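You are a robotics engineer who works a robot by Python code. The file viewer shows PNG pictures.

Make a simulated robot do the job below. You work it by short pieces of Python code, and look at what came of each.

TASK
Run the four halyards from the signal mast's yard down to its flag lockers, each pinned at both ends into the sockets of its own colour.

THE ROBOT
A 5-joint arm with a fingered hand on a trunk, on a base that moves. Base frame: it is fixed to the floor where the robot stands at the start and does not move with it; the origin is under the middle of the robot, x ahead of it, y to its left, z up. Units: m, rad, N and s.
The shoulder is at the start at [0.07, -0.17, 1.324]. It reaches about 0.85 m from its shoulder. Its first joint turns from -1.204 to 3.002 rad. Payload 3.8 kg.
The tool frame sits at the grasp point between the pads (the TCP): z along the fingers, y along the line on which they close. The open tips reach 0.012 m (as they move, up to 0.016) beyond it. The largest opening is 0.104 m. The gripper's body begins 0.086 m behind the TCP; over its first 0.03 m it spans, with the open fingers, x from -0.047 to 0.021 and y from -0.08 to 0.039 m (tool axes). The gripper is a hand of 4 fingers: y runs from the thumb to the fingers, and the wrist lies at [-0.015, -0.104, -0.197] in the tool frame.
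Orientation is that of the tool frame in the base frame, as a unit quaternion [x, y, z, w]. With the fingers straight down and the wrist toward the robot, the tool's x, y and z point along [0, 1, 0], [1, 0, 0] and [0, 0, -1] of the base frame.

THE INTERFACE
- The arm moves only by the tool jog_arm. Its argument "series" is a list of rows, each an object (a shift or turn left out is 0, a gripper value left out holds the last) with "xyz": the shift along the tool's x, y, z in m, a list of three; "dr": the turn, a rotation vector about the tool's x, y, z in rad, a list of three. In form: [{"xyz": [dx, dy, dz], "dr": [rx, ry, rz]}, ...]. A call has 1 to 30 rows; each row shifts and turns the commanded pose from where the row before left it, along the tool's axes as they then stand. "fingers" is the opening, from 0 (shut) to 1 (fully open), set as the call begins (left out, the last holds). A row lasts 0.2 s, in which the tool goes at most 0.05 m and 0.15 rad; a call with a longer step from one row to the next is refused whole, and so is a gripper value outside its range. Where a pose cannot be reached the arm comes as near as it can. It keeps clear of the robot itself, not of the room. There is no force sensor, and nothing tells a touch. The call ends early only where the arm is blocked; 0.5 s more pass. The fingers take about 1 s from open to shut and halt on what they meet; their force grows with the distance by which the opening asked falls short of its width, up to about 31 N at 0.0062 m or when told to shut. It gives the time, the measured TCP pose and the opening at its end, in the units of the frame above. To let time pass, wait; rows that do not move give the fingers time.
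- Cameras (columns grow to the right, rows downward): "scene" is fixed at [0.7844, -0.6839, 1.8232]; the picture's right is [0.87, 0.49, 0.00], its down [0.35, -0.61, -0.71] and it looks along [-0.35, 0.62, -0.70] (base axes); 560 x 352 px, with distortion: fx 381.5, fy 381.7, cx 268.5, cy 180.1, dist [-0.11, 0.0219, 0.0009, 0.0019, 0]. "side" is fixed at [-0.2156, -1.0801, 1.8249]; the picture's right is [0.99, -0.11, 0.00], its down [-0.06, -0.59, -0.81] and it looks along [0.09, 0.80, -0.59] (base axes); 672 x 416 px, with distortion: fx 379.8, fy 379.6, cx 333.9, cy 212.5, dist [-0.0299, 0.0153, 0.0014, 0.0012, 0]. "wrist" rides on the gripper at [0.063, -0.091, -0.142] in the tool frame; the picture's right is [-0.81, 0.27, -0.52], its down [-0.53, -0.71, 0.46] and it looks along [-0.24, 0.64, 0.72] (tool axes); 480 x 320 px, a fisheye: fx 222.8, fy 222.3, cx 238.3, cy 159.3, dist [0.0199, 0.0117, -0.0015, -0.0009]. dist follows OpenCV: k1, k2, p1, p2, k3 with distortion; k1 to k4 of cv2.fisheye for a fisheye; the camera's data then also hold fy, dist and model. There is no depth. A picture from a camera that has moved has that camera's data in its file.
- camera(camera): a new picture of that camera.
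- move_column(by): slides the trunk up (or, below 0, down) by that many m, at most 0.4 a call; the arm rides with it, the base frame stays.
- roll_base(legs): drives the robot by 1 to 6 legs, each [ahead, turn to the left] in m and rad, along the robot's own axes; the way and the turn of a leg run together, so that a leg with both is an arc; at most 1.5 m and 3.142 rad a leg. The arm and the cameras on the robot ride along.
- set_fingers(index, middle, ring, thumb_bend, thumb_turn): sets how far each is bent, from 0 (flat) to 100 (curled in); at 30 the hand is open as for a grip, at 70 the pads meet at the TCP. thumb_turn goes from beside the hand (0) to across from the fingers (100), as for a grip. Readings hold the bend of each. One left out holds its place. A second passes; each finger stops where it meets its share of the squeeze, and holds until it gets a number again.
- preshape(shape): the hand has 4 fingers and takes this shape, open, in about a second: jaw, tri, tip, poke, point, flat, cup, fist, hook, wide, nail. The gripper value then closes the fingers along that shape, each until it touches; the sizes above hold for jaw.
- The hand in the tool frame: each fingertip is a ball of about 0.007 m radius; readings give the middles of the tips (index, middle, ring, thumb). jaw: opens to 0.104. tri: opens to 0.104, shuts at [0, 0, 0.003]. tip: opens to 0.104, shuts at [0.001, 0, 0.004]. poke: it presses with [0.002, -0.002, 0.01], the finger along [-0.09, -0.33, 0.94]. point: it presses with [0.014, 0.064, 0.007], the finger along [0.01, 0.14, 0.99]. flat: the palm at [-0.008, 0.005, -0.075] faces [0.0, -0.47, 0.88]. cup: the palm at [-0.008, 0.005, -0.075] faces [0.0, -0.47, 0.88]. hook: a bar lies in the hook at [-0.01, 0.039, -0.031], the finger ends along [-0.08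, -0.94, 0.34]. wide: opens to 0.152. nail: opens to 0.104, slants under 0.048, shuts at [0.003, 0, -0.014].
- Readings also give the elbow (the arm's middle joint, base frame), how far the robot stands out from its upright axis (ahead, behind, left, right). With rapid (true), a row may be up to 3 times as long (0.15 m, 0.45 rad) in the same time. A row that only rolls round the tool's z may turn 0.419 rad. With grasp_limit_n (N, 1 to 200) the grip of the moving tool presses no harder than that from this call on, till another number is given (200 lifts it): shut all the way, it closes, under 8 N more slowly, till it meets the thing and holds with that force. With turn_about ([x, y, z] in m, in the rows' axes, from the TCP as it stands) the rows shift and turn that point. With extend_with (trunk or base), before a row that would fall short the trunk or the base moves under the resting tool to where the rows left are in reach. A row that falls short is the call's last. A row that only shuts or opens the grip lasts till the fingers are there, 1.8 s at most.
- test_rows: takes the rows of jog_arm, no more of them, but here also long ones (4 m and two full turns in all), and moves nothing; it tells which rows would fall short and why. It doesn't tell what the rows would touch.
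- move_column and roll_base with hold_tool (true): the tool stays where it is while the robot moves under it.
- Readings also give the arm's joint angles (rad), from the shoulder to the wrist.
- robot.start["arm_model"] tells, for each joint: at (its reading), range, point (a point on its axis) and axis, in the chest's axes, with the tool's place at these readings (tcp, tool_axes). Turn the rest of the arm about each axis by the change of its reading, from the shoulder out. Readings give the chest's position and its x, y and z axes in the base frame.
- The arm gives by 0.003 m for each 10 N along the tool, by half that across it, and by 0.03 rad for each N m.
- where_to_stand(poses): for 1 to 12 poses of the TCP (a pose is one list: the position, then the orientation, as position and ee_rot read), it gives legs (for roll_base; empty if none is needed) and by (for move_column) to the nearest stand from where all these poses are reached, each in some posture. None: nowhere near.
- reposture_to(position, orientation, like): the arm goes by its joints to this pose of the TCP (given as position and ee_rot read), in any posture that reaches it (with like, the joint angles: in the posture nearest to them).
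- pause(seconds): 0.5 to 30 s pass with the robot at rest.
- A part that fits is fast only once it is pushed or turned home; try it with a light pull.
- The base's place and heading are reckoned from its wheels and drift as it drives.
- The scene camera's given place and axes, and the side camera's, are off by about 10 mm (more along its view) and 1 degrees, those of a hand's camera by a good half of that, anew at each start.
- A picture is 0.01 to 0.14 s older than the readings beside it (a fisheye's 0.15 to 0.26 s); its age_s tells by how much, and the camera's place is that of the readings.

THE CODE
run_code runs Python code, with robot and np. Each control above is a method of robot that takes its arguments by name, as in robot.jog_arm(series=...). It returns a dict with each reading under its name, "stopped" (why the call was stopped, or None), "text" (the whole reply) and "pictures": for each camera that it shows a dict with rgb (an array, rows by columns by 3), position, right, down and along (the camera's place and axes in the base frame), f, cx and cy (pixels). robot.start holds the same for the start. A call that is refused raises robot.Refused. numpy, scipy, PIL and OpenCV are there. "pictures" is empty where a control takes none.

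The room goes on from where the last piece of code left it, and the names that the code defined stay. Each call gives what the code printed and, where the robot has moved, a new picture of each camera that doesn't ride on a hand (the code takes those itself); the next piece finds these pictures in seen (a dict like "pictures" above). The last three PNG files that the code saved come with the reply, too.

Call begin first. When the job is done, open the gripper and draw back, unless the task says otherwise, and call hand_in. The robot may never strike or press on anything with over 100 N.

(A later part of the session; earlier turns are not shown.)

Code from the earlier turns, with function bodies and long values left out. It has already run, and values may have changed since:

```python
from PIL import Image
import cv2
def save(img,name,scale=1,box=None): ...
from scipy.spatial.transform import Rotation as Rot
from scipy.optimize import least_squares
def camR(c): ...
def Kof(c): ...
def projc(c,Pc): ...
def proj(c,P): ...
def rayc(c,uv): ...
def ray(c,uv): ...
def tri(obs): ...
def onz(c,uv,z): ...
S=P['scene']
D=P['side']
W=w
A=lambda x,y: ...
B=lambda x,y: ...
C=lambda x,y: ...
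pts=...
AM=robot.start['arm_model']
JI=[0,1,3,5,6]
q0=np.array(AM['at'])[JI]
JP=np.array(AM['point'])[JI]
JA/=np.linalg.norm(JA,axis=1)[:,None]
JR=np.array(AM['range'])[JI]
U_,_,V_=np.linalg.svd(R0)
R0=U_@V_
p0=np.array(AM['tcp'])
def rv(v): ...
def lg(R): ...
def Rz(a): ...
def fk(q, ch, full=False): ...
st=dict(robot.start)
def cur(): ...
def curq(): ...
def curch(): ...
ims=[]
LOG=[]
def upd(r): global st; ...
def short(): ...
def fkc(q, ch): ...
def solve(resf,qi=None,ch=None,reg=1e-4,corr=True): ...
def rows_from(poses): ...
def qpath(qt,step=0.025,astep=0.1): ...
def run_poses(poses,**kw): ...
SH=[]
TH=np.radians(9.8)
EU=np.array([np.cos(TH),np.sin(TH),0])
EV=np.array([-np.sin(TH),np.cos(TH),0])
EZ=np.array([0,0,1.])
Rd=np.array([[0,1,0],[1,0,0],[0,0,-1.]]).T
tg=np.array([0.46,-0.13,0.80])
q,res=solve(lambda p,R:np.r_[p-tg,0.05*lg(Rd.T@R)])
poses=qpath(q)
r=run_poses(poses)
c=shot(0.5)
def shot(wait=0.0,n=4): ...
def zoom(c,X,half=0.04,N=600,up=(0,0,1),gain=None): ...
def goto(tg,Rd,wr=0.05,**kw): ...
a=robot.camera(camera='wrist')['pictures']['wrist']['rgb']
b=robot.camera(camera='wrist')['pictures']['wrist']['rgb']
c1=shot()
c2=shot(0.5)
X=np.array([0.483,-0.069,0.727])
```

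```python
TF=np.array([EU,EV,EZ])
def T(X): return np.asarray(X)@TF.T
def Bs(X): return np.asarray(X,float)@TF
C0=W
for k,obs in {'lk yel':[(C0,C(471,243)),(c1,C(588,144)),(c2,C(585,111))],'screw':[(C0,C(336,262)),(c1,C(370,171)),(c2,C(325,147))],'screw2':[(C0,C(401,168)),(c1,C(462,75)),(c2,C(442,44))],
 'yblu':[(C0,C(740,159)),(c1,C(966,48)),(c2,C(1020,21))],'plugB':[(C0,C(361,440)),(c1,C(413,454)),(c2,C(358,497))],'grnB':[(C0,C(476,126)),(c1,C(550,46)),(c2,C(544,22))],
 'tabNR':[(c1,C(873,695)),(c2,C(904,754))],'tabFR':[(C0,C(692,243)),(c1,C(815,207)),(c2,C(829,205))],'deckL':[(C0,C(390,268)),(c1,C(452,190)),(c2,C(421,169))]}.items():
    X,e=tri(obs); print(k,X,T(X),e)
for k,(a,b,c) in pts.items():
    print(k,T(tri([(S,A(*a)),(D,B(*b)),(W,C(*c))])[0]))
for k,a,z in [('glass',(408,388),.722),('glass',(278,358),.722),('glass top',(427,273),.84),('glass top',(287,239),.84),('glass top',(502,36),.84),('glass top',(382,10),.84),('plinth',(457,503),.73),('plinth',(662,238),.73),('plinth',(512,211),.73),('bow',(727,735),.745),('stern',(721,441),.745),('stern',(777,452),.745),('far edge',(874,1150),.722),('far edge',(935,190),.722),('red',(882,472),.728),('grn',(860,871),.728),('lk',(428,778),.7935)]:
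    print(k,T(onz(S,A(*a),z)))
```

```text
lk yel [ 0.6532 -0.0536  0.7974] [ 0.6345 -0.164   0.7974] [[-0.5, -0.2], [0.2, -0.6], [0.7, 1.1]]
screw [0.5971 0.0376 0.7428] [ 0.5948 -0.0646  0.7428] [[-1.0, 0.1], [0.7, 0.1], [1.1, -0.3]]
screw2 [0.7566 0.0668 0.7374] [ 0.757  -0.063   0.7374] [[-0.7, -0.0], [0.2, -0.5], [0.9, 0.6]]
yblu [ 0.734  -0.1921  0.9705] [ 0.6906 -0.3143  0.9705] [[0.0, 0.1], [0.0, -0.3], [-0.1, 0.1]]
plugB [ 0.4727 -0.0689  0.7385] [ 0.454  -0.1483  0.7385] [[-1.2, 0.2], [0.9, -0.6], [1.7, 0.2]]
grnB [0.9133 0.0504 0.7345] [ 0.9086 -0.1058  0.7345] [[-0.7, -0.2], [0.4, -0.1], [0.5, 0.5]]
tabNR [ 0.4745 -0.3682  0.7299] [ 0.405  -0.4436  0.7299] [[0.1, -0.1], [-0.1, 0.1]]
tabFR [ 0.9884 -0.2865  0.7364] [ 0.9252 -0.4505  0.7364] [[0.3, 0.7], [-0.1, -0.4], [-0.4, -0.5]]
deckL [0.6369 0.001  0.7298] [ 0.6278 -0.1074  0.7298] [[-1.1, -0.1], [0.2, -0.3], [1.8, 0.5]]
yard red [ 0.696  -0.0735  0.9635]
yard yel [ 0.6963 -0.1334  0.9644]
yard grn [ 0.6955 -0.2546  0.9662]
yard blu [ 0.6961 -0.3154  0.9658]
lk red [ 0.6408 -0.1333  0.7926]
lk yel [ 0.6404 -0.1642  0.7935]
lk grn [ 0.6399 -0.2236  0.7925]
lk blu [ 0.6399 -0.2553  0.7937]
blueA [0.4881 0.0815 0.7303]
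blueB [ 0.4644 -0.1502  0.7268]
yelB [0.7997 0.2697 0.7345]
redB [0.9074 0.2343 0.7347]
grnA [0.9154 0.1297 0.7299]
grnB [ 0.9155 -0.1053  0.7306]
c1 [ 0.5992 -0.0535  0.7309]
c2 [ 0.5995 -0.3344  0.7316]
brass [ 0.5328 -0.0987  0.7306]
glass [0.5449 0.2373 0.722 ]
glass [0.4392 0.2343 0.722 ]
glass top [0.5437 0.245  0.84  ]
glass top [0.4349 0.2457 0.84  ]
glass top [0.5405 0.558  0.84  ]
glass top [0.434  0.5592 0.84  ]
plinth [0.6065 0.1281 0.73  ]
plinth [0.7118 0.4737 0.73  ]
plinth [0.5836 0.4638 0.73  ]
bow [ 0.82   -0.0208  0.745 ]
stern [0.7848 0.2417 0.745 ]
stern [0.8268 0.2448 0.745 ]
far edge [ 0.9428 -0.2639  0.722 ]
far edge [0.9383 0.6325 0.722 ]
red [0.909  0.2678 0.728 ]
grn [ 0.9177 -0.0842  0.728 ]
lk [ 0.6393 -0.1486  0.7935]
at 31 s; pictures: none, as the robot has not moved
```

```python
BOX={'table':([0.405,-0.45,0.68],[0.93,0.63,0.729]),'wall':([0.928,-2,0],[1.5,2,3]),'board':([0.585,-0.335,0.72],[0.77,-0.053,0.742]),
'deck':([0.62,-0.285,0.72],[0.755,-0.10,0.78]),'lockers':([0.622,-0.275,0.72],[0.652,-0.115,0.798]),'mast':([0.695,-0.21,0.72],[0.75,-0.18,1.09]),'legs':([0.72,-0.26,0.72],[0.755,-0.13,0.93]),
'yard':([0.68,-0.335,0.955],[0.725,-0.055,0.99]),'top':([0.70,-0.275,0.99],[0.75,-0.115,1.045]),'ship':([0.78,-0.03,0.72],[0.845,0.245,0.80]),'glass':([0.425,0.21,0.72],[0.555,0.57,0.855]),
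'plinth':([0.58,0.10,0.72],[0.73,0.47,0.76]),'brass1':([0.512,-0.116,0.72],[0.548,-0.08,0.768]),'brass2':([0.70,-0.01,0.72],[0.75,0.04,0.768])}
HS=np.array([[0,0.014,0.003,.0075],[0,-0.014,0.003,.0075],[0.002,0.026,-0.008,.01],[0.004,0.036,-0.03,.011],[0.005,0.025,-0.06,.015],[-0.01,0.02,-0.03,.012],[-0.028,0.02,-0.035,.012],[-0.033,0.015,-0.062,.015],
[-0.012,0,-0.09,.036],[-0.012,-0.03,-0.12,.038],[0,-0.023,-0.015,.011],[0,-0.035,-0.04,.014],[0,-0.04,-0.07,.02],[-0.015,-0.065,-0.145,.045],[-0.015,-0.104,-0.197,.055],[0.063,-0.091,-0.142,.025],[0.06,-0.10,-0.165,.025]])
def spheres(q,ch,skip_tips=False):
    p,R,pt,ax=fk(q,ch,True)
    H=HS[2:] if skip_tips else HS
    X=p+H[:,:3]@R.T; r=H[:,3]
    sh,el,wr=pt[1],pt[2],pt[3]
    X=np.vstack([X]+[el+(wr-el)*s for s in (0,.2,.4,.6,.8)]+[sh+(el-sh)*s for s in (.3,.65)]); r=np.r_[r,.06,.055,.05,.045,.045,.065,.065]
    return X,r
def dists(q,ch,skip_tips=False,ign=()):
    X,r=spheres(q,ch,skip_tips); X=T(X)
    ks=[k for k in BOX if k not in ign]
    lo=np.array([BOX[k][0] for k in ks]);hi=np.array([BOX[k][1] for k in ks])
    d=np.maximum(lo[None]-X[:,None],X[:,None]-hi[None])
    sd=np.linalg.norm(np.maximum(d,0),axis=2)+np.minimum(d.max(2),0)-r[:,None]
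    return sd,ks
def clear(q,ch=None,**kw):
    sd,ks=dists(q,curch() if ch is None else ch,**kw); i,j=np.unravel_index(sd.argmin(),sd.shape); return round(sd.min(),4),int(i),ks[j]
def pathclear(qt,qa=None,ch=None,**kw):
    qa=curq() if qa is None else qa
    return min(clear(qa+(qt-qa)*s,ch,**kw) for s in np.linspace(0,1,30))
CAMP=np.array([0.063,-0.091,-0.142])
p_,R_=c2['tool']; CAMR=R_.T@camR(c2); CAMP=R_.T@(c2['position']-p_); print(CAMP,CAMR)
def look(X,dist,j7,px=(170,150),qi=None,ch=None,margin=0.04,campos=None):
    ch=curch() if ch is None else ch; qi=curq() if qi is None else qi
    dc=rayc(W,px)[0]
    def f(q):
        p,R=fk(q,ch); cp=p+R@CAMP; d=X-cp; n=np.linalg.norm(d)
        sd,_=dists(q,ch)
        return np.r_[0.1*((R@CAMR).T@d/n-dc),(n-dist) if campos is None else cp-campos,0.1*(q[4]-j7),5*np.minimum(sd.min(1)-margin,0),0.003*(q-qi)]
    s=least_squares(f,np.clip(qi,JR[:,0]+.06,JR[:,1]-.06),bounds=(JR[:,0]+.05,JR[:,1]-.05))
    p,R=fk(s.x,ch); cp=p+R@CAMP
    return s.x,T(cp),projc(W,(R@CAMR).T@(X-cp))[0],np.linalg.norm(X-cp),clear(s.x,ch)
LK=Bs([0.637,-0.194,0.796])
plan=[]
for j7,d,px in [(0,0.2,(170,130)),(0.7,0.2,(150,160)),(1.4,0.2,(150,160)),(2.2,0.22,(150,160)),(-0.7,0.2,(150,160)),(-1.4,0.2,(150,160)),(-2.2,0.2,(150,160))]:
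    o=look(LK,d,j7,px); print(o); plan.append(o[0])
```

```text
[ 0.0623 -0.0912 -0.142 ] [[-0.8113 -0.5312 -0.2442]
 [ 0.2726 -0.7133  0.6457]
 [-0.5172  0.4572  0.7235]]
(array([ 0.3178,  0.0714,  1.3033, -0.7917, -0.0157]), array([ 0.4828, -0.2139,  0.9386]), array([127.5649, 111.9985]), np.float64(0.21096371533342487), (np.float64(0.0396), 0, 'lockers'))
(array([ 0.2665,  0.0404,  1.3121, -0.9428,  0.7374]), array([ 0.5038, -0.2053,  0.9534]), array([135.3911, 140.634 ]), np.float64(0.20653336446809772), (np.float64(0.0398), 3, 'lockers'))
(array([ 0.2974, -0.0331,  1.302 , -1.1765,  1.3988]), array([ 0.5403, -0.2132,  0.9701]), array([149.9428, 159.939 ]), np.float64(0.20008129359037027), (np.float64(0.04), 2, 'board'))
(array([ 0.1737, -0.1619,  1.4501, -1.148 ,  2.1978]), array([ 0.504 , -0.216 ,  0.9699]), array([150.0505, 160.0984]), np.float64(0.2200218994881654), (np.float64(0.04), 6, 'brass1'))
(array([ 0.287 , -0.0685,  1.3212, -0.4808, -0.6993]), array([ 0.4732, -0.1725,  0.9088]), array([150.0402, 159.9073]), np.float64(0.2000643743259416), (np.float64(0.04), 3, 'mast'))
(array([ 0.2233, -0.1833,  1.3342, -0.3076, -1.3987]), array([ 0.4584, -0.1625,  0.8806]), array([150.12  , 159.9305]), np.float64(0.20011686016097058), (np.float64(0.04), 2, 'mast'))
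(array([ 0.3287, -0.2626,  1.2567, -0.6687, -2.1981]), array([ 0.4786, -0.1789,  0.9172]), array([150.0283, 160.0338]), np.float64(0.20004459511426573), (np.float64(0.04), 1, 'mast'))
at 31 s; pictures: none, as the robot has not moved
```

```python
def moveq(q,minc=0.02,step=0.025,astep=0.1,ckw={},**kw):
    pc=pathclear(q,**ckw)
    if pc[0]<minc: raise Exception(f'path clearance {pc}')
    poses=qpath(q,step,astep); r=run_poses(poses,**kw)
    e=poses[-1][0]-cur()[0]; er=lg(poses[-1][1].T@cur()[1])
    if np.linalg.norm(e)>0.004 or np.linalg.norm(er)>0.03 or np.abs(curq()-q).max()>0.05: print('  off',e,er,curq()-q,curch())
    return r
goto(np.array([0.49,-0.135,0.83]),Rd)
CAL=[c1,c2]
for q in plan[:4]:
    moveq(q); short(); CAL.append(shot(0.5))
def grid(ims,nc=2):
    ims=list(ims)
    while len(ims)%nc: ims.append(np.zeros_like(ims[0]))
    return np.vstack([np.hstack(ims[i:i+nc]) for i in range(0,len(ims),nc)])
save(grid([c['rgb'] for c in CAL[2:]]),'a.png',1.5)
```

```text
t 33.5 p [ 0.6271 -0.2014  0.819 ] q [ 0.321  0.072  1.297 -0.792 -0.014] ch [-0.0006 -0.0001  1.3239  0.    ] w 0.0244 stop None
t 36.0 p [ 0.5898 -0.1632  0.79  ] q [ 0.269  0.042  1.312 -0.951  0.738] ch [-0.0002 -0.0003  1.3239  0.    ] w 0.0244 stop None
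t 38.6 p [ 0.5808 -0.1104  0.7921] q [ 0.297 -0.033  1.302 -1.175  1.4  ] ch [-0.0002 -0.0002  1.3239  0.    ] w 0.0244 stop None
t 41.3 p [ 0.5714 -0.0538  0.8104] q [ 0.171 -0.161  1.454 -1.145  2.196] ch [-0.0004 -0.0002  1.3239  0.    ] w 0.0244 stop None
at 42 s; pictures: scene, side, a.png
```

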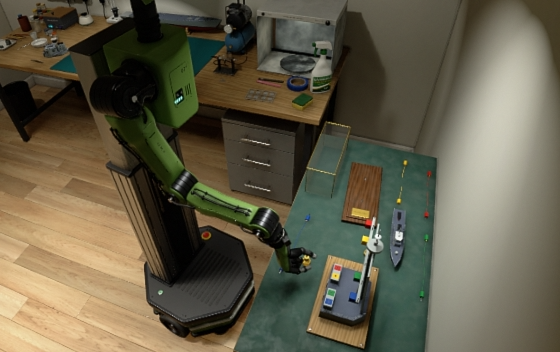

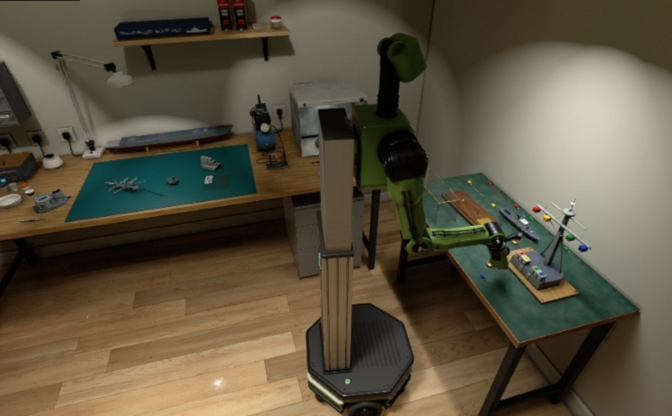

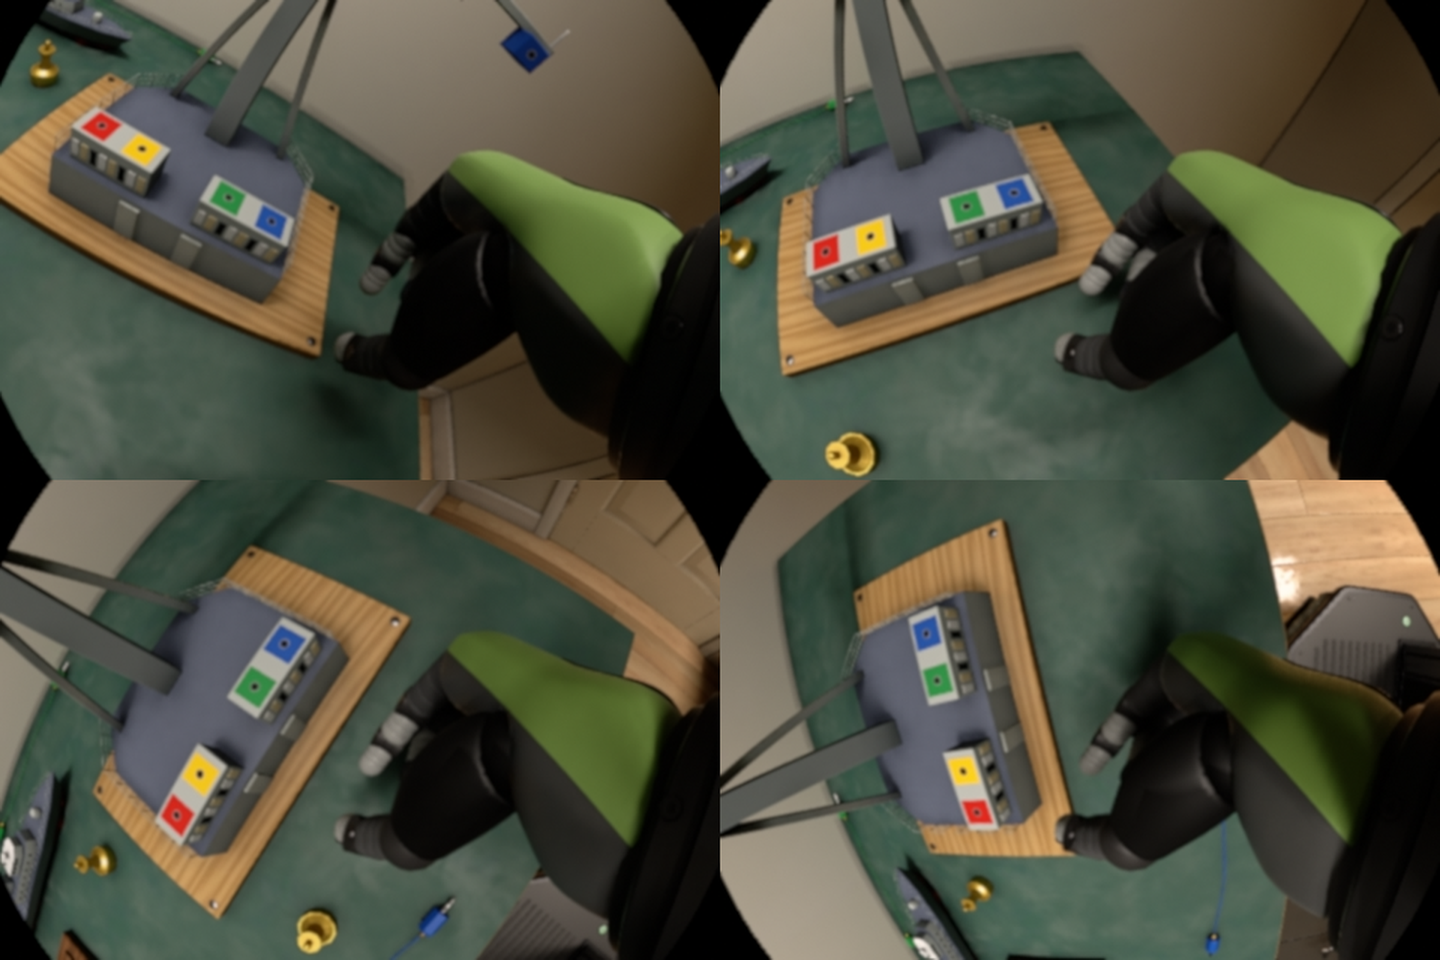

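```python
YD=Bs([0.69,-0.194,0.968])
plan2=[look(LK,0.24,0.8,(150,160),margin=0.06)[0]]
for X,j7,d,px in [(LK,-0.7,0.22,(150,160)),(LK,-1.4,0.22,(150,160)),(LK,-2.2,0.23,(150,160)),(YD,-1.4,0.24,(150,160)),(YD,-0.3,0.24,(170,120)),(YD,0.7,0.22,(170,120))]:
    o=look(X,d,j7,px,qi=plan2[-1],margin=0.05); print(o,pathclear(o[0],plan2[-1])); plan2.append(o[0])
print(pathclear(plan2[0]))
```

```text
(array([ 0.2704, -0.0694,  1.4222, -0.6216, -0.6984]), array([ 0.4638, -0.1722,  0.93  ]), array([150.1088, 159.833 ]), np.float64(0.2200774695040846), (np.float64(0.05), 3, 'mast')) (np.float64(0.045), 0, 'lockers')
(array([ 0.2031, -0.1896,  1.4439, -0.4672, -1.3993]), array([ 0.4471, -0.1628,  0.9026]), array([150.0599, 159.9903]), np.float64(0.2200131541408781), (np.float64(0.05), 6, 'yard')) (np.float64(0.0499), 3, 'mast')
(array([ 0.15  , -0.3043,  1.4367, -0.4905, -2.1993]), array([ 0.4355, -0.1641,  0.9027]), array([150.0064, 159.9954]), np.float64(0.22999746449148553), (np.float64(0.066), 3, 'lockers')) (np.float64(0.05), 6, 'yard')
(array([ 0.1677, -0.2855,  1.7941, -0.4244, -1.4007]), array([ 0.4577, -0.1475,  1.0062]), array([150.0223, 160.0153]), np.float64(0.23998850936933788), (np.float64(0.0512), 2, 'mast')) (np.float64(0.0339), 2, 'yard')
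(array([ 0.1565, -0.0003,  1.7132, -0.4481, -0.301 ]), array([ 0.452 , -0.1819,  0.9965]), array([170.0143, 120.0271]), np.float64(0.24000175015426312), (np.float64(0.0505), 2, 'yard')) (np.float64(0.0494), 2, 'yard')
(array([ 0.1665, -0.0288,  1.5532, -0.5102,  0.6991]), array([ 0.478 , -0.1689,  1.021 ]), array([169.996 , 120.0079]), np.float64(0.22000592797329843), (np.float64(0.0523), 2, 'yard')) (np.float64(0.0468), 2, 'yard')
(np.float64(0.0398), 6, 'brass1')
at 42 s; pictures: none, as the robot has not moved
```

```python
n0=len(CAL)
for q in plan2:
    moveq(q); short(); CAL.append(shot(0.5))
save(grid([c['rgb'] for c in CAL[n0:n0+4]]),'a.png',1.5)
save(grid([c['rgb'] for c in CAL[n0+4:]]),'b.png',1.5)
```

```text
t 45.1 p [ 0.5812 -0.1529  0.8366] q [ 0.314  0.031  1.452 -1.267  0.81 ] ch [-0.0002 -0.0005  1.3239  0.    ] w 0.0244 stop None
t 49.5 p [ 0.6493 -0.1393  0.8721] q [ 0.271 -0.07   1.424 -0.627 -0.695] ch [-0.0003 -0.0003  1.3239  0.    ] w 0.0244 stop None
  off [-0.0016  0.0065  0.0032] [0.0076 0.0612 0.0613] [ 0.0119  0.0186 -0.0079 -0.0158  0.1023] [-0.0002 -0.0003  1.3239  0.    ]
t 51.8 p [ 0.6488 -0.1051  0.8859] q [ 0.215 -0.171  1.436 -0.483 -1.297] ch [-0.0002 -0.0003  1.3239  0.    ] w 0.0244 stop None
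  off [-0.017   0.0578  0.0016] [0.0775 0.4261 0.6611] [ 0.065   0.1333 -0.0017  0.0075  0.9023] [-0.0003 -0.0002  1.3239  0.    ]
t 52.5 p [ 0.649  -0.1052  0.886 ] q [ 0.215 -0.171  1.435 -0.483 -1.297] ch [-0.0003 -0.0002  1.3239  0.    ] w 0.0244 stop None
  off [-0.0011  0.0084  0.1669] [ 0.1173  0.2781 -0.2189] [ 0.0473  0.1145 -0.3591 -0.0586  0.1037] [-0.0003 -0.0002  1.3239  0.    ]
t 53.3 p [ 0.6489 -0.1053  0.8859] q [ 0.215 -0.171  1.435 -0.483 -1.297] ch [-0.0003 -0.0002  1.3239  0.    ] w 0.0244 stop None
t 56.3 p [ 0.6418 -0.166   0.9789] q [ 0.154 -0.003  1.719 -0.449 -0.307] ch [-0.0004 -0.0003  1.3239  0.    ] w 0.0244 stop None
t 59.4 p [ 0.6408 -0.1215  0.9159] q [ 0.169 -0.03   1.555 -0.515  0.703] ch [-0.0003 -0.0003  1.3239  0.    ] w 0.0244 stop None
at 60 s; pictures: scene, side, a.png, b.png
```

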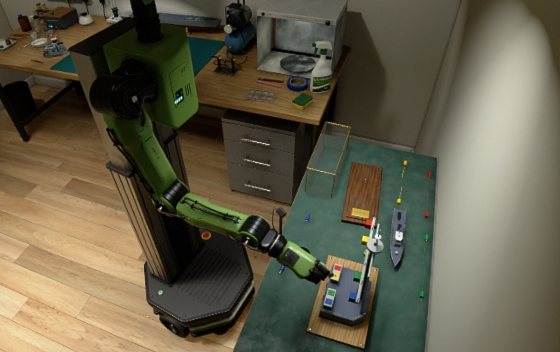

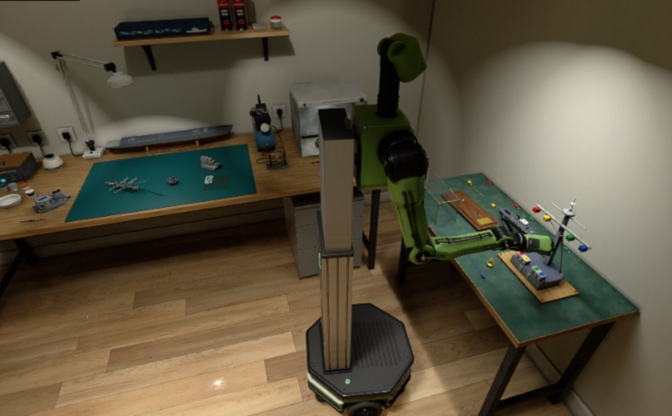

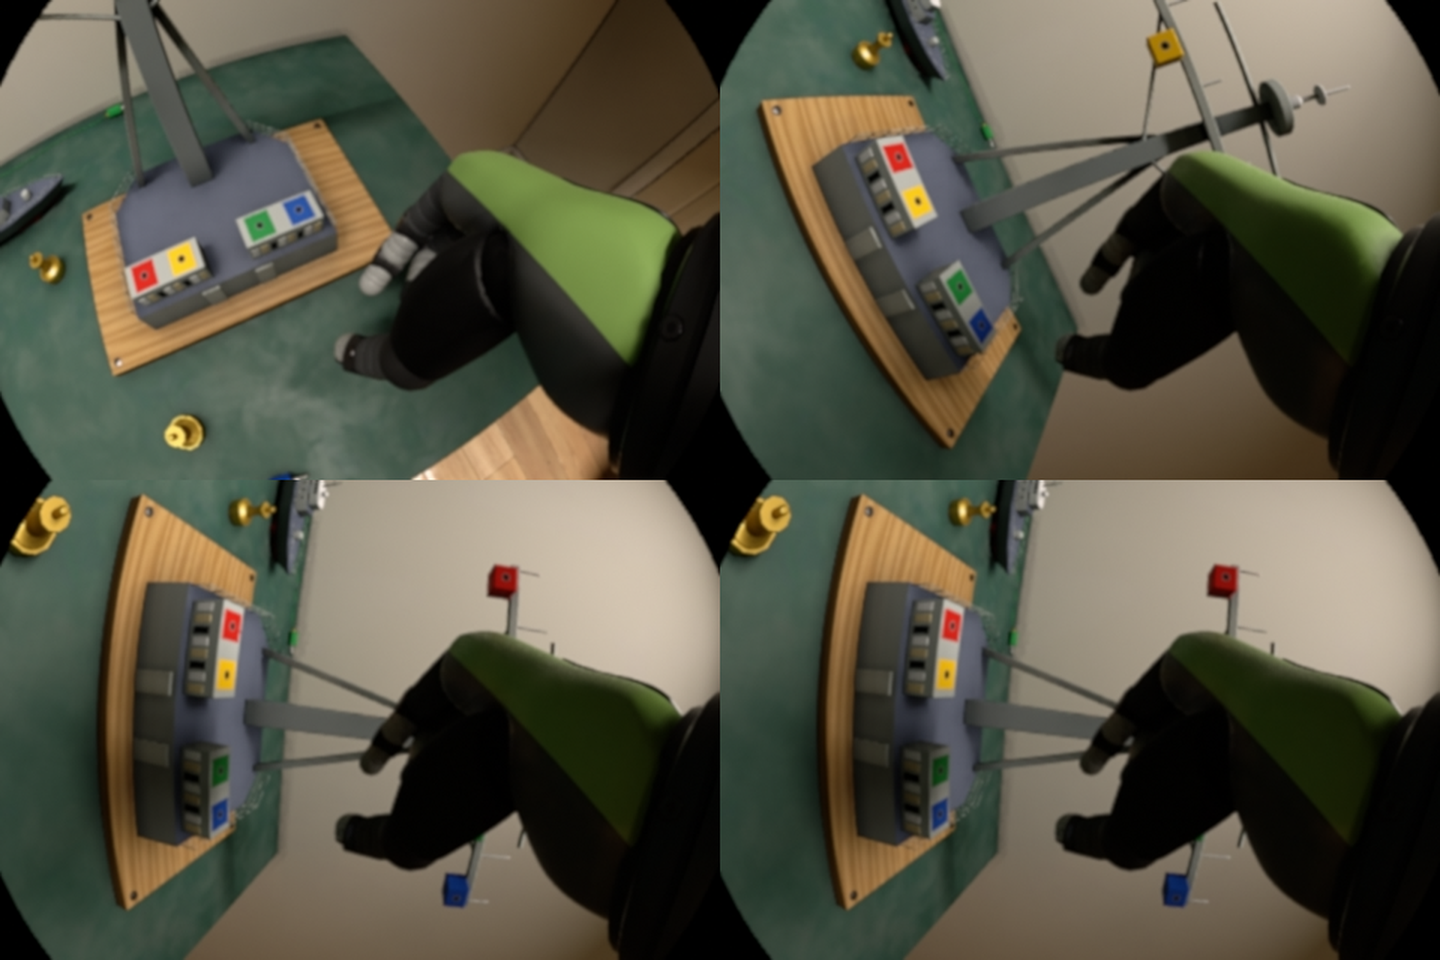

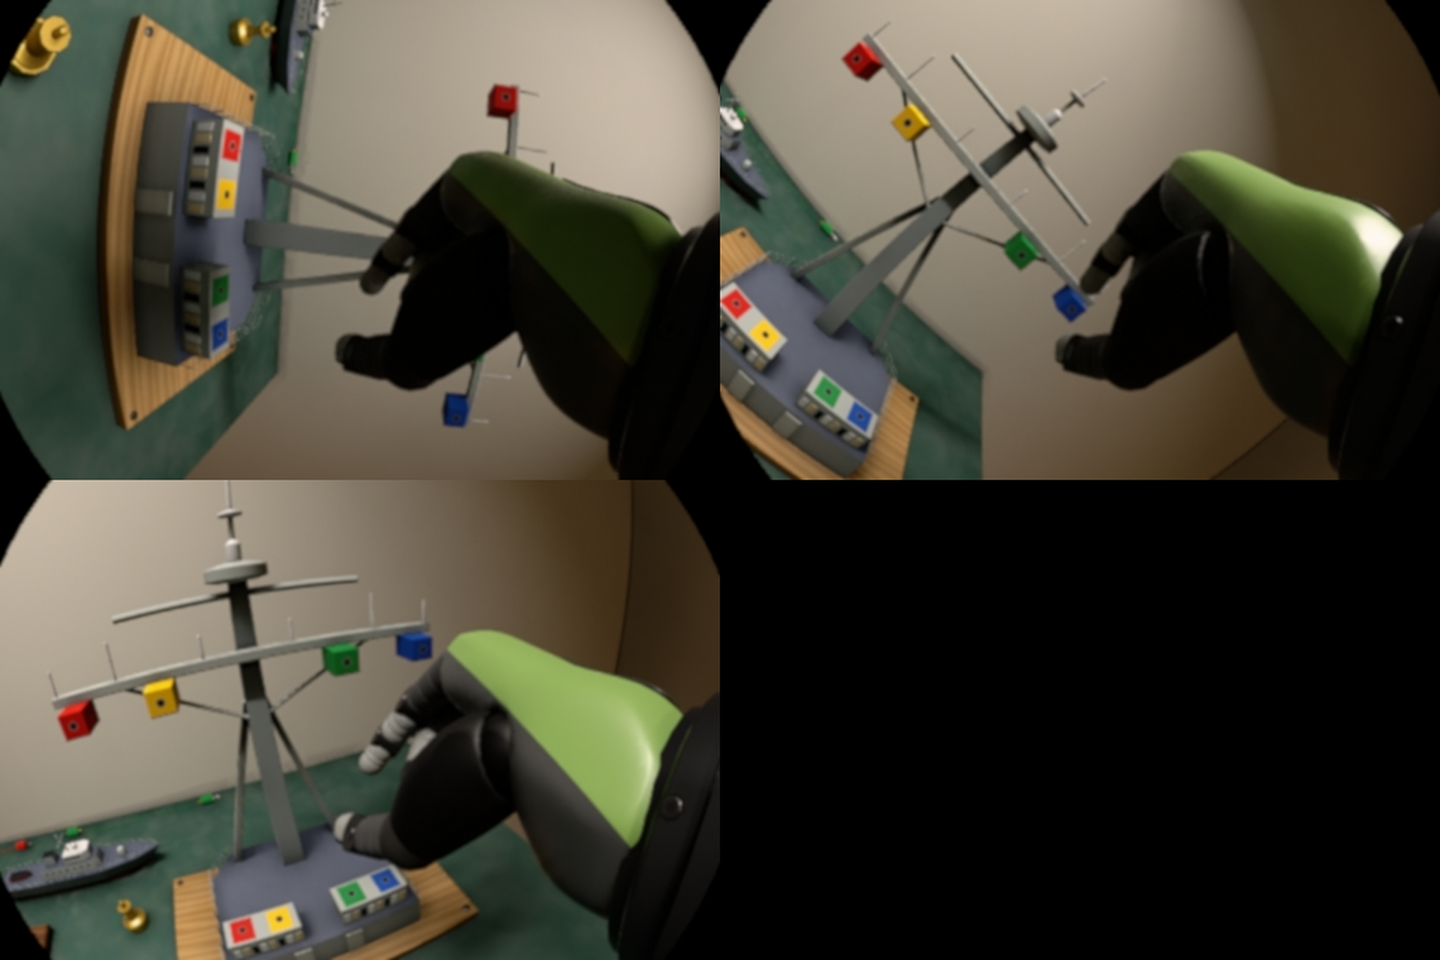

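```python
print(CAL[9]['st']['text'])
HE=np.zeros(6)  # correction: rotvec (camera axes), shift (tool axes)
def cc(c,he=None):
    he=HE if he is None else he
    d=dict(c); p,R=c['tool']; Rc=camR(c); Rt=Rc@CAMR.T
    Rn=Rc@rv(he[:3]); d['position']=c['position']+Rt@he[3:]; d['right'],d['down'],d['along']=Rn.T
    return d
def rect(c,X,e1,e2,half=0.016,N=160):
    g=(np.arange(N)-(N-1)/2)*2*half/N
    G=np.asarray(X)+g[None,:,None]*e1+g[:,None,None]*e2
    uv=proj(c,G.reshape(-1,3)).reshape(N,N,2).astype(np.float32)
    return cv2.remap(np.asarray(c['rgb'],np.float32),uv[...,0],uv[...,1],cv2.INTER_CUBIC),uv,G
COL=['red','yellow','green','blue']
LKS={k:Bs([0.635,v,0.797]) for k,v in zip(COL,[-0.134,-0.164,-0.224,-0.254])}
YDS={k:Bs([0.685,v,0.969]) for k,v in zip(COL,[-0.074,-0.134,-0.254,-0.314])}
views=[CAL[i] for i in [0,1,2,3,4,5,6,7,8,11,12]]
rows=[]
for k in COL: rows.append(np.hstack([rect(c,LKS[k],-EV,-EU,N=130)[0] for c in views]))
for k in COL: rows.append(np.hstack([rect(c,YDS[k],-EV,-EZ,N=130)[0] for c in views]))
save(np.clip(np.vstack(rows),0,255),'a.png')
```

```text
clock: 53.0
position: [0.6489, -0.1053, 0.886]
ee_rot: [0.306, 0.826, -0.114, 0.459]
width: 0.0244
shape: tip
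bend: [59.0, 93.0, 95.0, 61.0, 100.0]
fingertips: [[-0.0002, 0.0205, 0.0036], [-0.0092, -0.0039, -0.0468], [-0.0249, -0.0063, -0.055], [0.0005, -0.0209, 0.003]]
joint angles: [0.215, -0.171, 0.0, 1.435, 0.0, -0.483, -1.297]
elbow: [0.17, -0.1163, 1.0023]
trunk travel left (down, up): [-0.777, 0.163]
robot x, y, heading: [-0.0023, 0.0021, 0.0]
stands out: [0.674, 0.272, 0.309, 0.309]
chest position: [-0.0003, -0.0002, 1.3239]
chest axes: [[1.0, 0.0, 0.0], [0.0, 1.0, 0.0001], [0.0, -0.0001, 1.0]]
at 60 s; pictures: a.png
```

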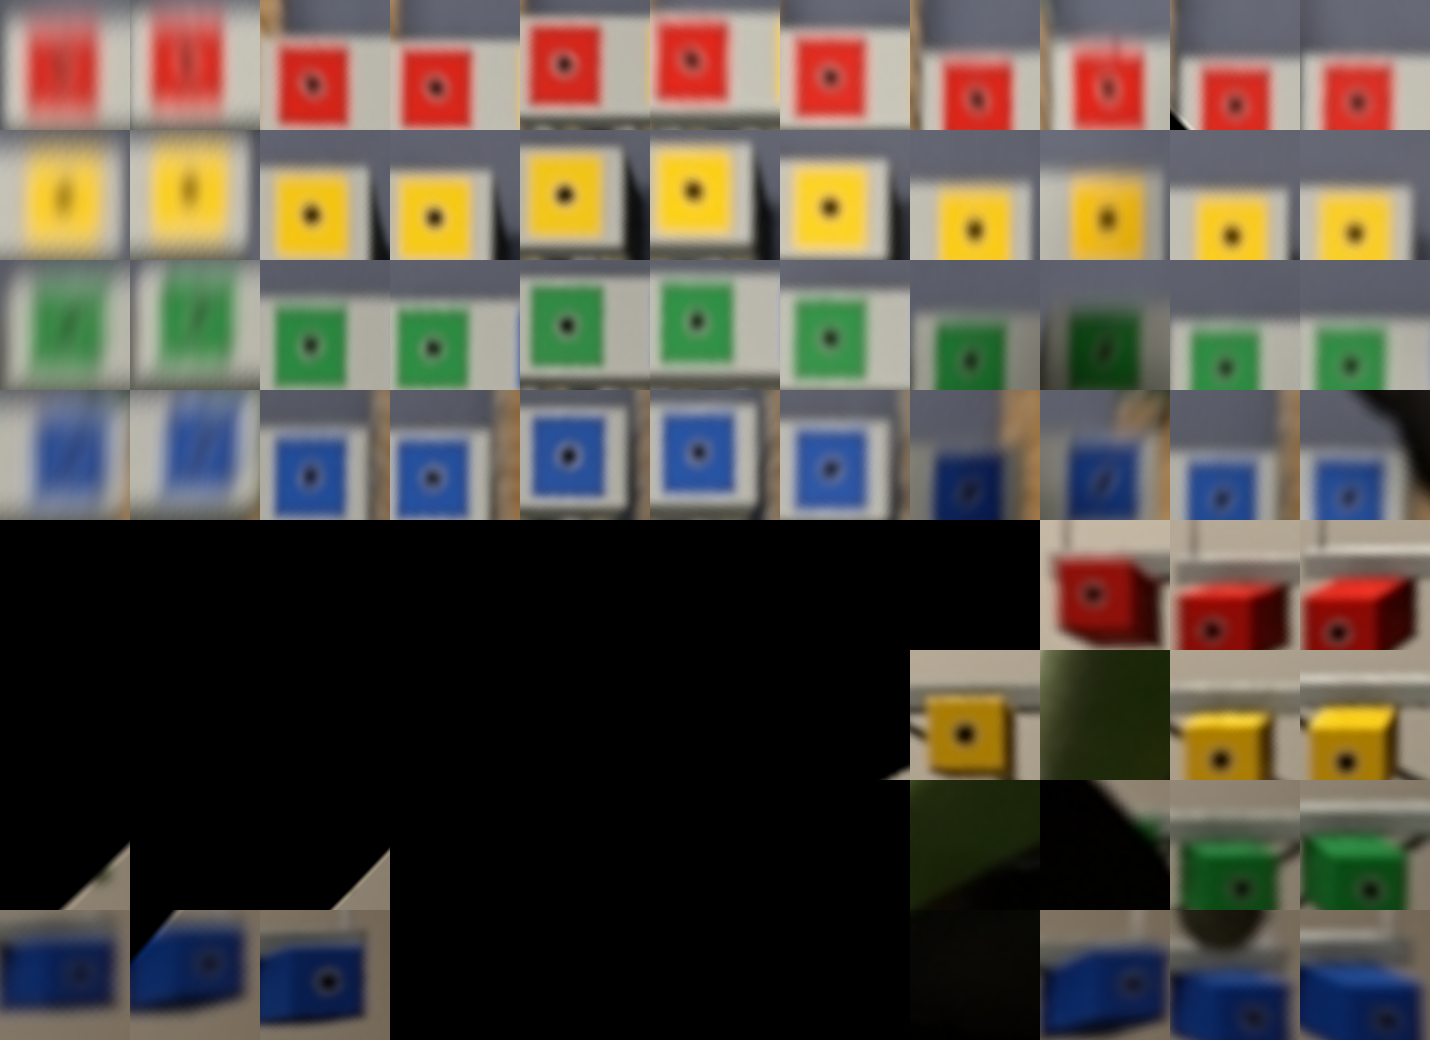

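```python
from scipy import ndimage as ndi
def holefind(c,X,e1,e2,search=0.0025):
    # returns pixel of the hole centre and 3D point on the plane
    half=0.008;N=160;s=2*half/N
    im,uv,G=rect(c,X,e1,e2,half,N)
    g=im.max(2)
    d=ndi.gaussian_filter(g,0.0009/s)-ndi.gaussian_filter(g,0.0025/s)
    yy,xx=np.mgrid[:N,:N]; m=np.hypot(xx-N/2,yy-N/2)*s<search
    d2=np.where(m,d,1e9); i,j=np.unravel_index(d2.argmin(),d2.shape)
    mm=np.hypot(xx-j,yy-i)*s<0.003
    wgt=np.maximum(0.4*d[i,j]-d,0)*mm
    Xc=(G*wgt[...,None]).sum((0,1))/wgt.sum()
    return proj(c,Xc)[0],Xc,d[i,j]
man={('L','red'):[(63,67),(187,62),(313,84),(436,88),(564,64),(692,60),(831,77),(977,100),(1108,89),(1235,104),(1357,102)],
('L','yellow'):[(65,198),(190,190),(311,215),(434,217),(565,194),(693,191),(830,207),(975,230),(1108,218),(1232,236),(1355,233)],
('L','green'):[None,None,(310,345),(433,348),(567,326),(697,321),(830,339),(970,360),None,(1226,368),(1350,365)],
('L','blue'):[None,None,(310,476),(433,477),(568,456),(699,452),(831,469),None,None,(1222,498),(1349,496)],
('Y','red'):[None]*8+[(1093,594),(1212,630),(1337,632)],('Y','yellow'):[None]*7+[(965,734),None,(1220,760),(1346,762)],
('Y','green'):[None]*9+[(1242,888),(1371,890)],('Y','blue'):[None,(209,963),(329,981)]+[None]*5+[(1134,984),(1253,1018),(1387,1020)]}
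OBS=[]
for (t,k),l in man.items():
    for i,xy in enumerate(l):
        if xy is None: continue
        e1,e2=(-EV,-EU) if t=='L' else (-EV,-EZ)
        X0=(LKS if t=='L' else YDS)[k]+e1*((xy[0]%130)-65)*0.032/130+e2*((xy[1]%130)-65)*0.032/130
        uv,Xc,dd=holefind(views[i],X0,e1,e2,0.0015)
        OBS.append((views[i],(t,k),uv))
keys=list(man)
def ba(OBS,keys,X0,extra=True):
    def f(x):
        r=[]
        for c,k,uv in OBS:
            r.append(proj(cc(c,x[:6]),x[6+3*keys.index(k):9+3*keys.index(k)])[0]-uv)
        return np.r_[np.concatenate(r),x[:3]/0.02*0.5,x[3:6]/0.008*0.5]
    s=least_squares(f,np.r_[np.zeros(6),np.concatenate(X0)],loss='soft_l1',f_scale=0.5)
    cov=np.linalg.inv(s.jac.T@s.jac)*np.mean(s.fun**2)
    return s,np.sqrt(np.diag(cov))
s,sd=ba(OBS,keys,[(LKS if t=='L' else YDS)[k] for t,k in keys])
print(s.x[:6],sd[:6],np.sqrt(np.mean(s.fun**2)))
for i,k in enumerate(keys): print(k,s.x[6+3*i:9+3*i],T(s.x[6+3*i:9+3*i]),sd[6+3*i:9+3*i])
for j,v in enumerate(views): print(j,[np.round(s.fun[2*i:2*i+2],1).tolist() for i,o in enumerate(OBS) if o[0] is v])
```

```text
[-0.0025 -0.0118  0.0022 -0.0007  0.0088  0.0055] [0.0031 0.0034 0.0018 0.0008 0.0009 0.0005] 0.5857191376737659
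('L', 'red') [ 0.6503 -0.0223  0.7932] [ 0.637  -0.1326  0.7932] [0.0009 0.0006 0.001 ]
('L', 'yellow') [ 0.6551 -0.0516  0.7932] [ 0.6367 -0.1623  0.7932] [0.0009 0.0004 0.0011]
('L', 'green') [ 0.6655 -0.11    0.7922] [ 0.6371 -0.2217  0.7922] [0.0013 0.0004 0.0017]
('L', 'blue') [ 0.6698 -0.1392  0.7931] [ 0.6363 -0.2511  0.7931] [0.0019 0.0005 0.0025]
('Y', 'red') [0.687  0.0437 0.9598] [ 0.6845 -0.0739  0.9598] [0.002  0.0014 0.0006]
('Y', 'yellow') [ 0.699  -0.014   0.9591] [ 0.6865 -0.1328  0.9591] [0.0022 0.001  0.0006]
('Y', 'green') [ 0.7128 -0.1316  0.9607] [ 0.68   -0.251   0.9607] [0.0065 0.0011 0.0016]
('Y', 'blue') [ 0.7265 -0.1909  0.9596] [ 0.6834 -0.3118  0.9596] [0.0024 0.0008 0.0006]
0 [[0.2, -0.5], [0.1, -0.8]]
1 [[0.1, 0.1], [0.0, 0.0], [-0.9, -0.1]]
2 [[-0.1, 1.0], [0.0, 1.0], [-0.1, 1.2], [0.0, 0.6], [0.3, 0.3]]
3 [[0.2, -1.9], [0.4, -1.9], [0.5, -1.8], [0.4, -1.8]]
4 [[0.5, 1.3], [0.6, 1.2], [0.5, 0.8], [0.5, 0.9]]
5 [[-0.3, -0.2], [-0.4, -0.3], [-0.4, -0.4], [-0.6, -0.2]]
6 [[-0.4, 0.0], [-0.3, 0.1], [-0.4, -0.1], [-0.5, -0.1]]
7 [[0.6, -0.7], [0.6, -0.7], [0.3, -0.8], [0.0, -0.2]]
8 [[-0.7, -0.5], [-0.6, -0.5], [0.2, -0.5], [0.6, -0.0]]
9 [[0.3, 0.4], [0.3, 0.3], [-0.1, 0.0], [-0.1, -0.2], [0.2, 0.9], [0.0, 0.9], [0.3, 0.1], [0.1, 0.3]]
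10 [[-0.3, 0.0], [-0.3, 0.1], [-0.6, 0.3], [-0.8, 0.3], [-0.1, -0.0], [-0.3, -0.1], [-0.2, 0.2], [-0.5, 0.0]]
at 60 s; pictures: none, as the robot has not moved
```

```python
HE=s.x[:6].copy()
def toolcam(c,he=None):
    he=HE if he is None else he
    d=dict(c); d['position']=CAMP+he[3:]; d['right'],d['down'],d['along']=(CAMR@rv(he[:3])).T; return d
def crop(c,box,sc):
    x0,y0,x1,y1=box
    M=np.array([[sc,0,-x0*sc],[0,sc,-y0*sc]],float)
    return np.clip(cv2.warpAffine(np.asarray(c['rgb'],np.float32),M,(int((x1-x0)*sc),int((y1-y0)*sc)),flags=cv2.INTER_CUBIC),0,255).astype(np.uint8)
def circ(cam,X,r):
    d=X-cam['position'];d/=np.linalg.norm(d);a=np.cross(d,[0.3,0.5,0.1]);a/=np.linalg.norm(a);b=np.cross(d,a)
    t=np.linspace(0,2*np.pi,40)[:,None];return proj(cam,X+r*(a*np.cos(t)+b*np.sin(t)))
def poly(im,uv,box,sc,col):
    cv2.polylines(im,[np.round((uv-np.array(box[:2]))*sc*16).astype(np.int32)],False,col,1,cv2.LINE_AA,4)
def gam(im,g): return (255*(np.clip(im,0,255)/255.)**g).astype(np.uint8)
box=(190,130,310,270);ims=[]
for c in [CAL[3],CAL[12]]:
    im=gam(crop(c,box,6),0.6)
    for he,col in [(np.zeros(6),(255,0,0)),(HE,(0,255,0))]:
        tc=toolcam(c,he)
        for ft in c['st']['fingertips']: poly(im,circ(tc,np.array(ft),0.007),box,6,col)
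    ims.append(im)
save(np.hstack(ims),'a.png')
```

```text
at 60 s; pictures: a.png
```

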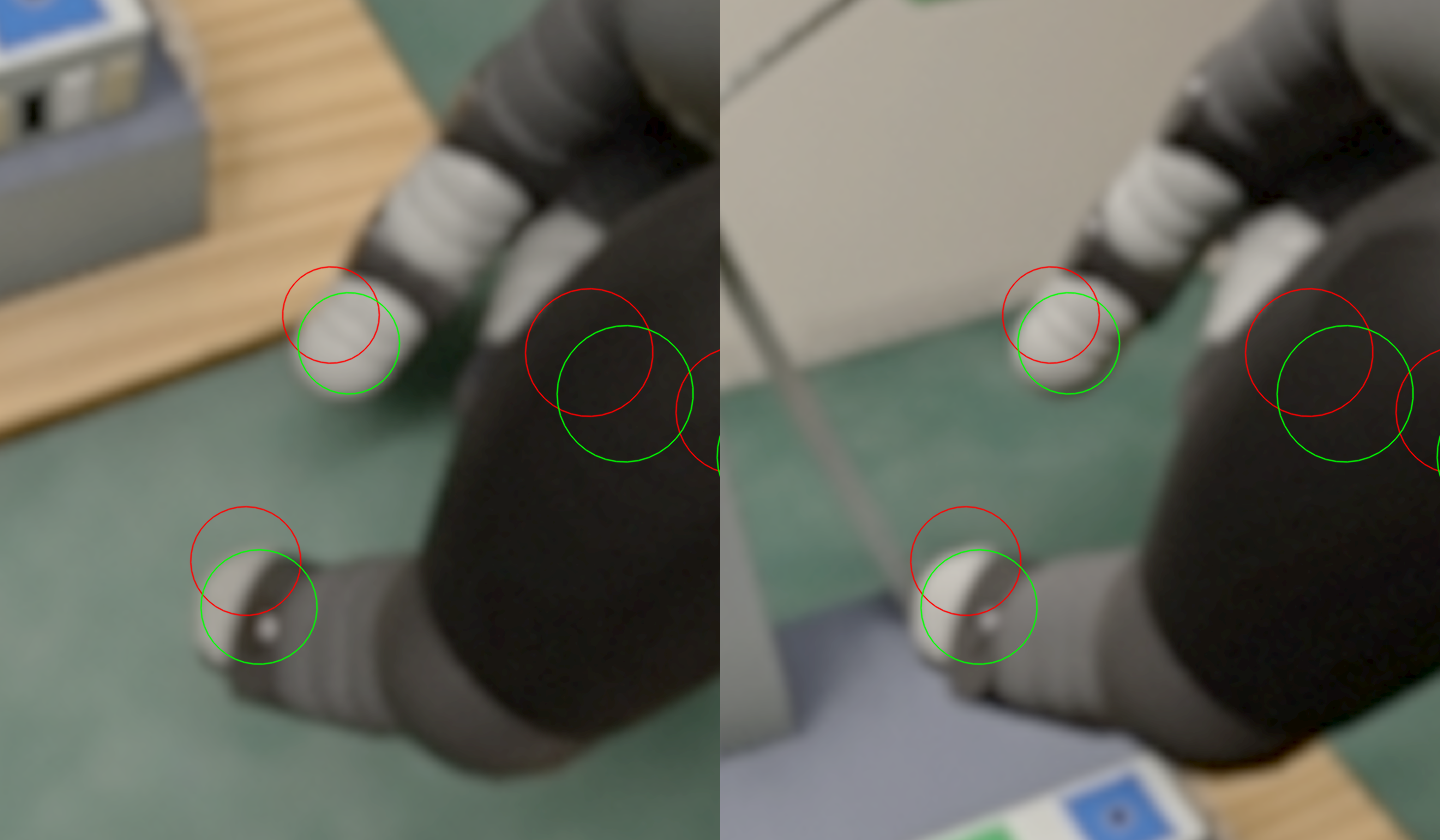

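```python
JR[1,0]=-0.17
for i,k in enumerate(keys): (LKS if k[0]=='L' else YDS)[k[1]]=s.x[6+3*i:9+3*i].copy()
BOX['yard']=([0.68,-0.335,0.948],[0.725,-0.055,0.99])
Xb=np.array([0.478,-0.069,0.73])
qs=[]
for j7,d,px in [(-1.2,0.09,(90,160)),(-0.8,0.10,(80,180))]:
    o=look(Xb,d,j7,px,qi=[-0.3,0,1.7,-0.3,-1.2],margin=0.025); print(o); qs.append(o[0])
qmid=np.array([-0.15,0,1.9,-0.6,-0.3])
print(pathclear(qmid),pathclear(qs[0],qmid),pathclear(qs[1],qs[0]))
```

```text
(array([ 0.1   , -0.12  ,  1.1789, -0.0857, -1.0415]), array([ 0.3948, -0.1518,  0.7936]), array([ 87.6464, 128.6916]), np.float64(0.09054230516921456), (np.float64(0.0249), 0, 'board'))
(array([ 0.0793, -0.1082,  1.2224, -0.1148, -0.8004]), array([ 0.3941, -0.142 ,  0.8055]), array([ 79.9956, 179.9871]), np.float64(0.10004390190611857), (np.float64(0.0269), 1, 'table'))
(np.float64(0.049), 2, 'yard') (np.float64(0.0249), 0, 'board') (np.float64(0.0249), 0, 'board')
at 60 s; pictures: none, as the robot has not moved
```

```python
moveq(qmid); short(); c3=shot(0.5)
print(pathclear(qs[1]))
moveq(qs[1],step=0.02); short(); c4=shot(0.5,n=8)
save(c4['rgb'],'a.png',2.5)
save(zoom(cc(c4),Xb,0.025,800)[0],'b.png')
```

```text
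t 62.6 p [ 0.5189 -0.1666  0.8816] q [-0.152  0.003  1.901 -0.597 -0.298] ch [-0.0001 -0.0002  1.3239  0.    ] w 0.0244 stop None
(np.float64(0.0269), 1, 'table')
t 65.2 p [ 0.584  -0.1205  0.7708] q [ 0.08  -0.11   1.222 -0.117 -0.805] ch [-0.0002 -0.0001  1.3239  0.    ] w 0.0244 stop None
at 66 s; pictures: scene, side, a.png, b.png
```

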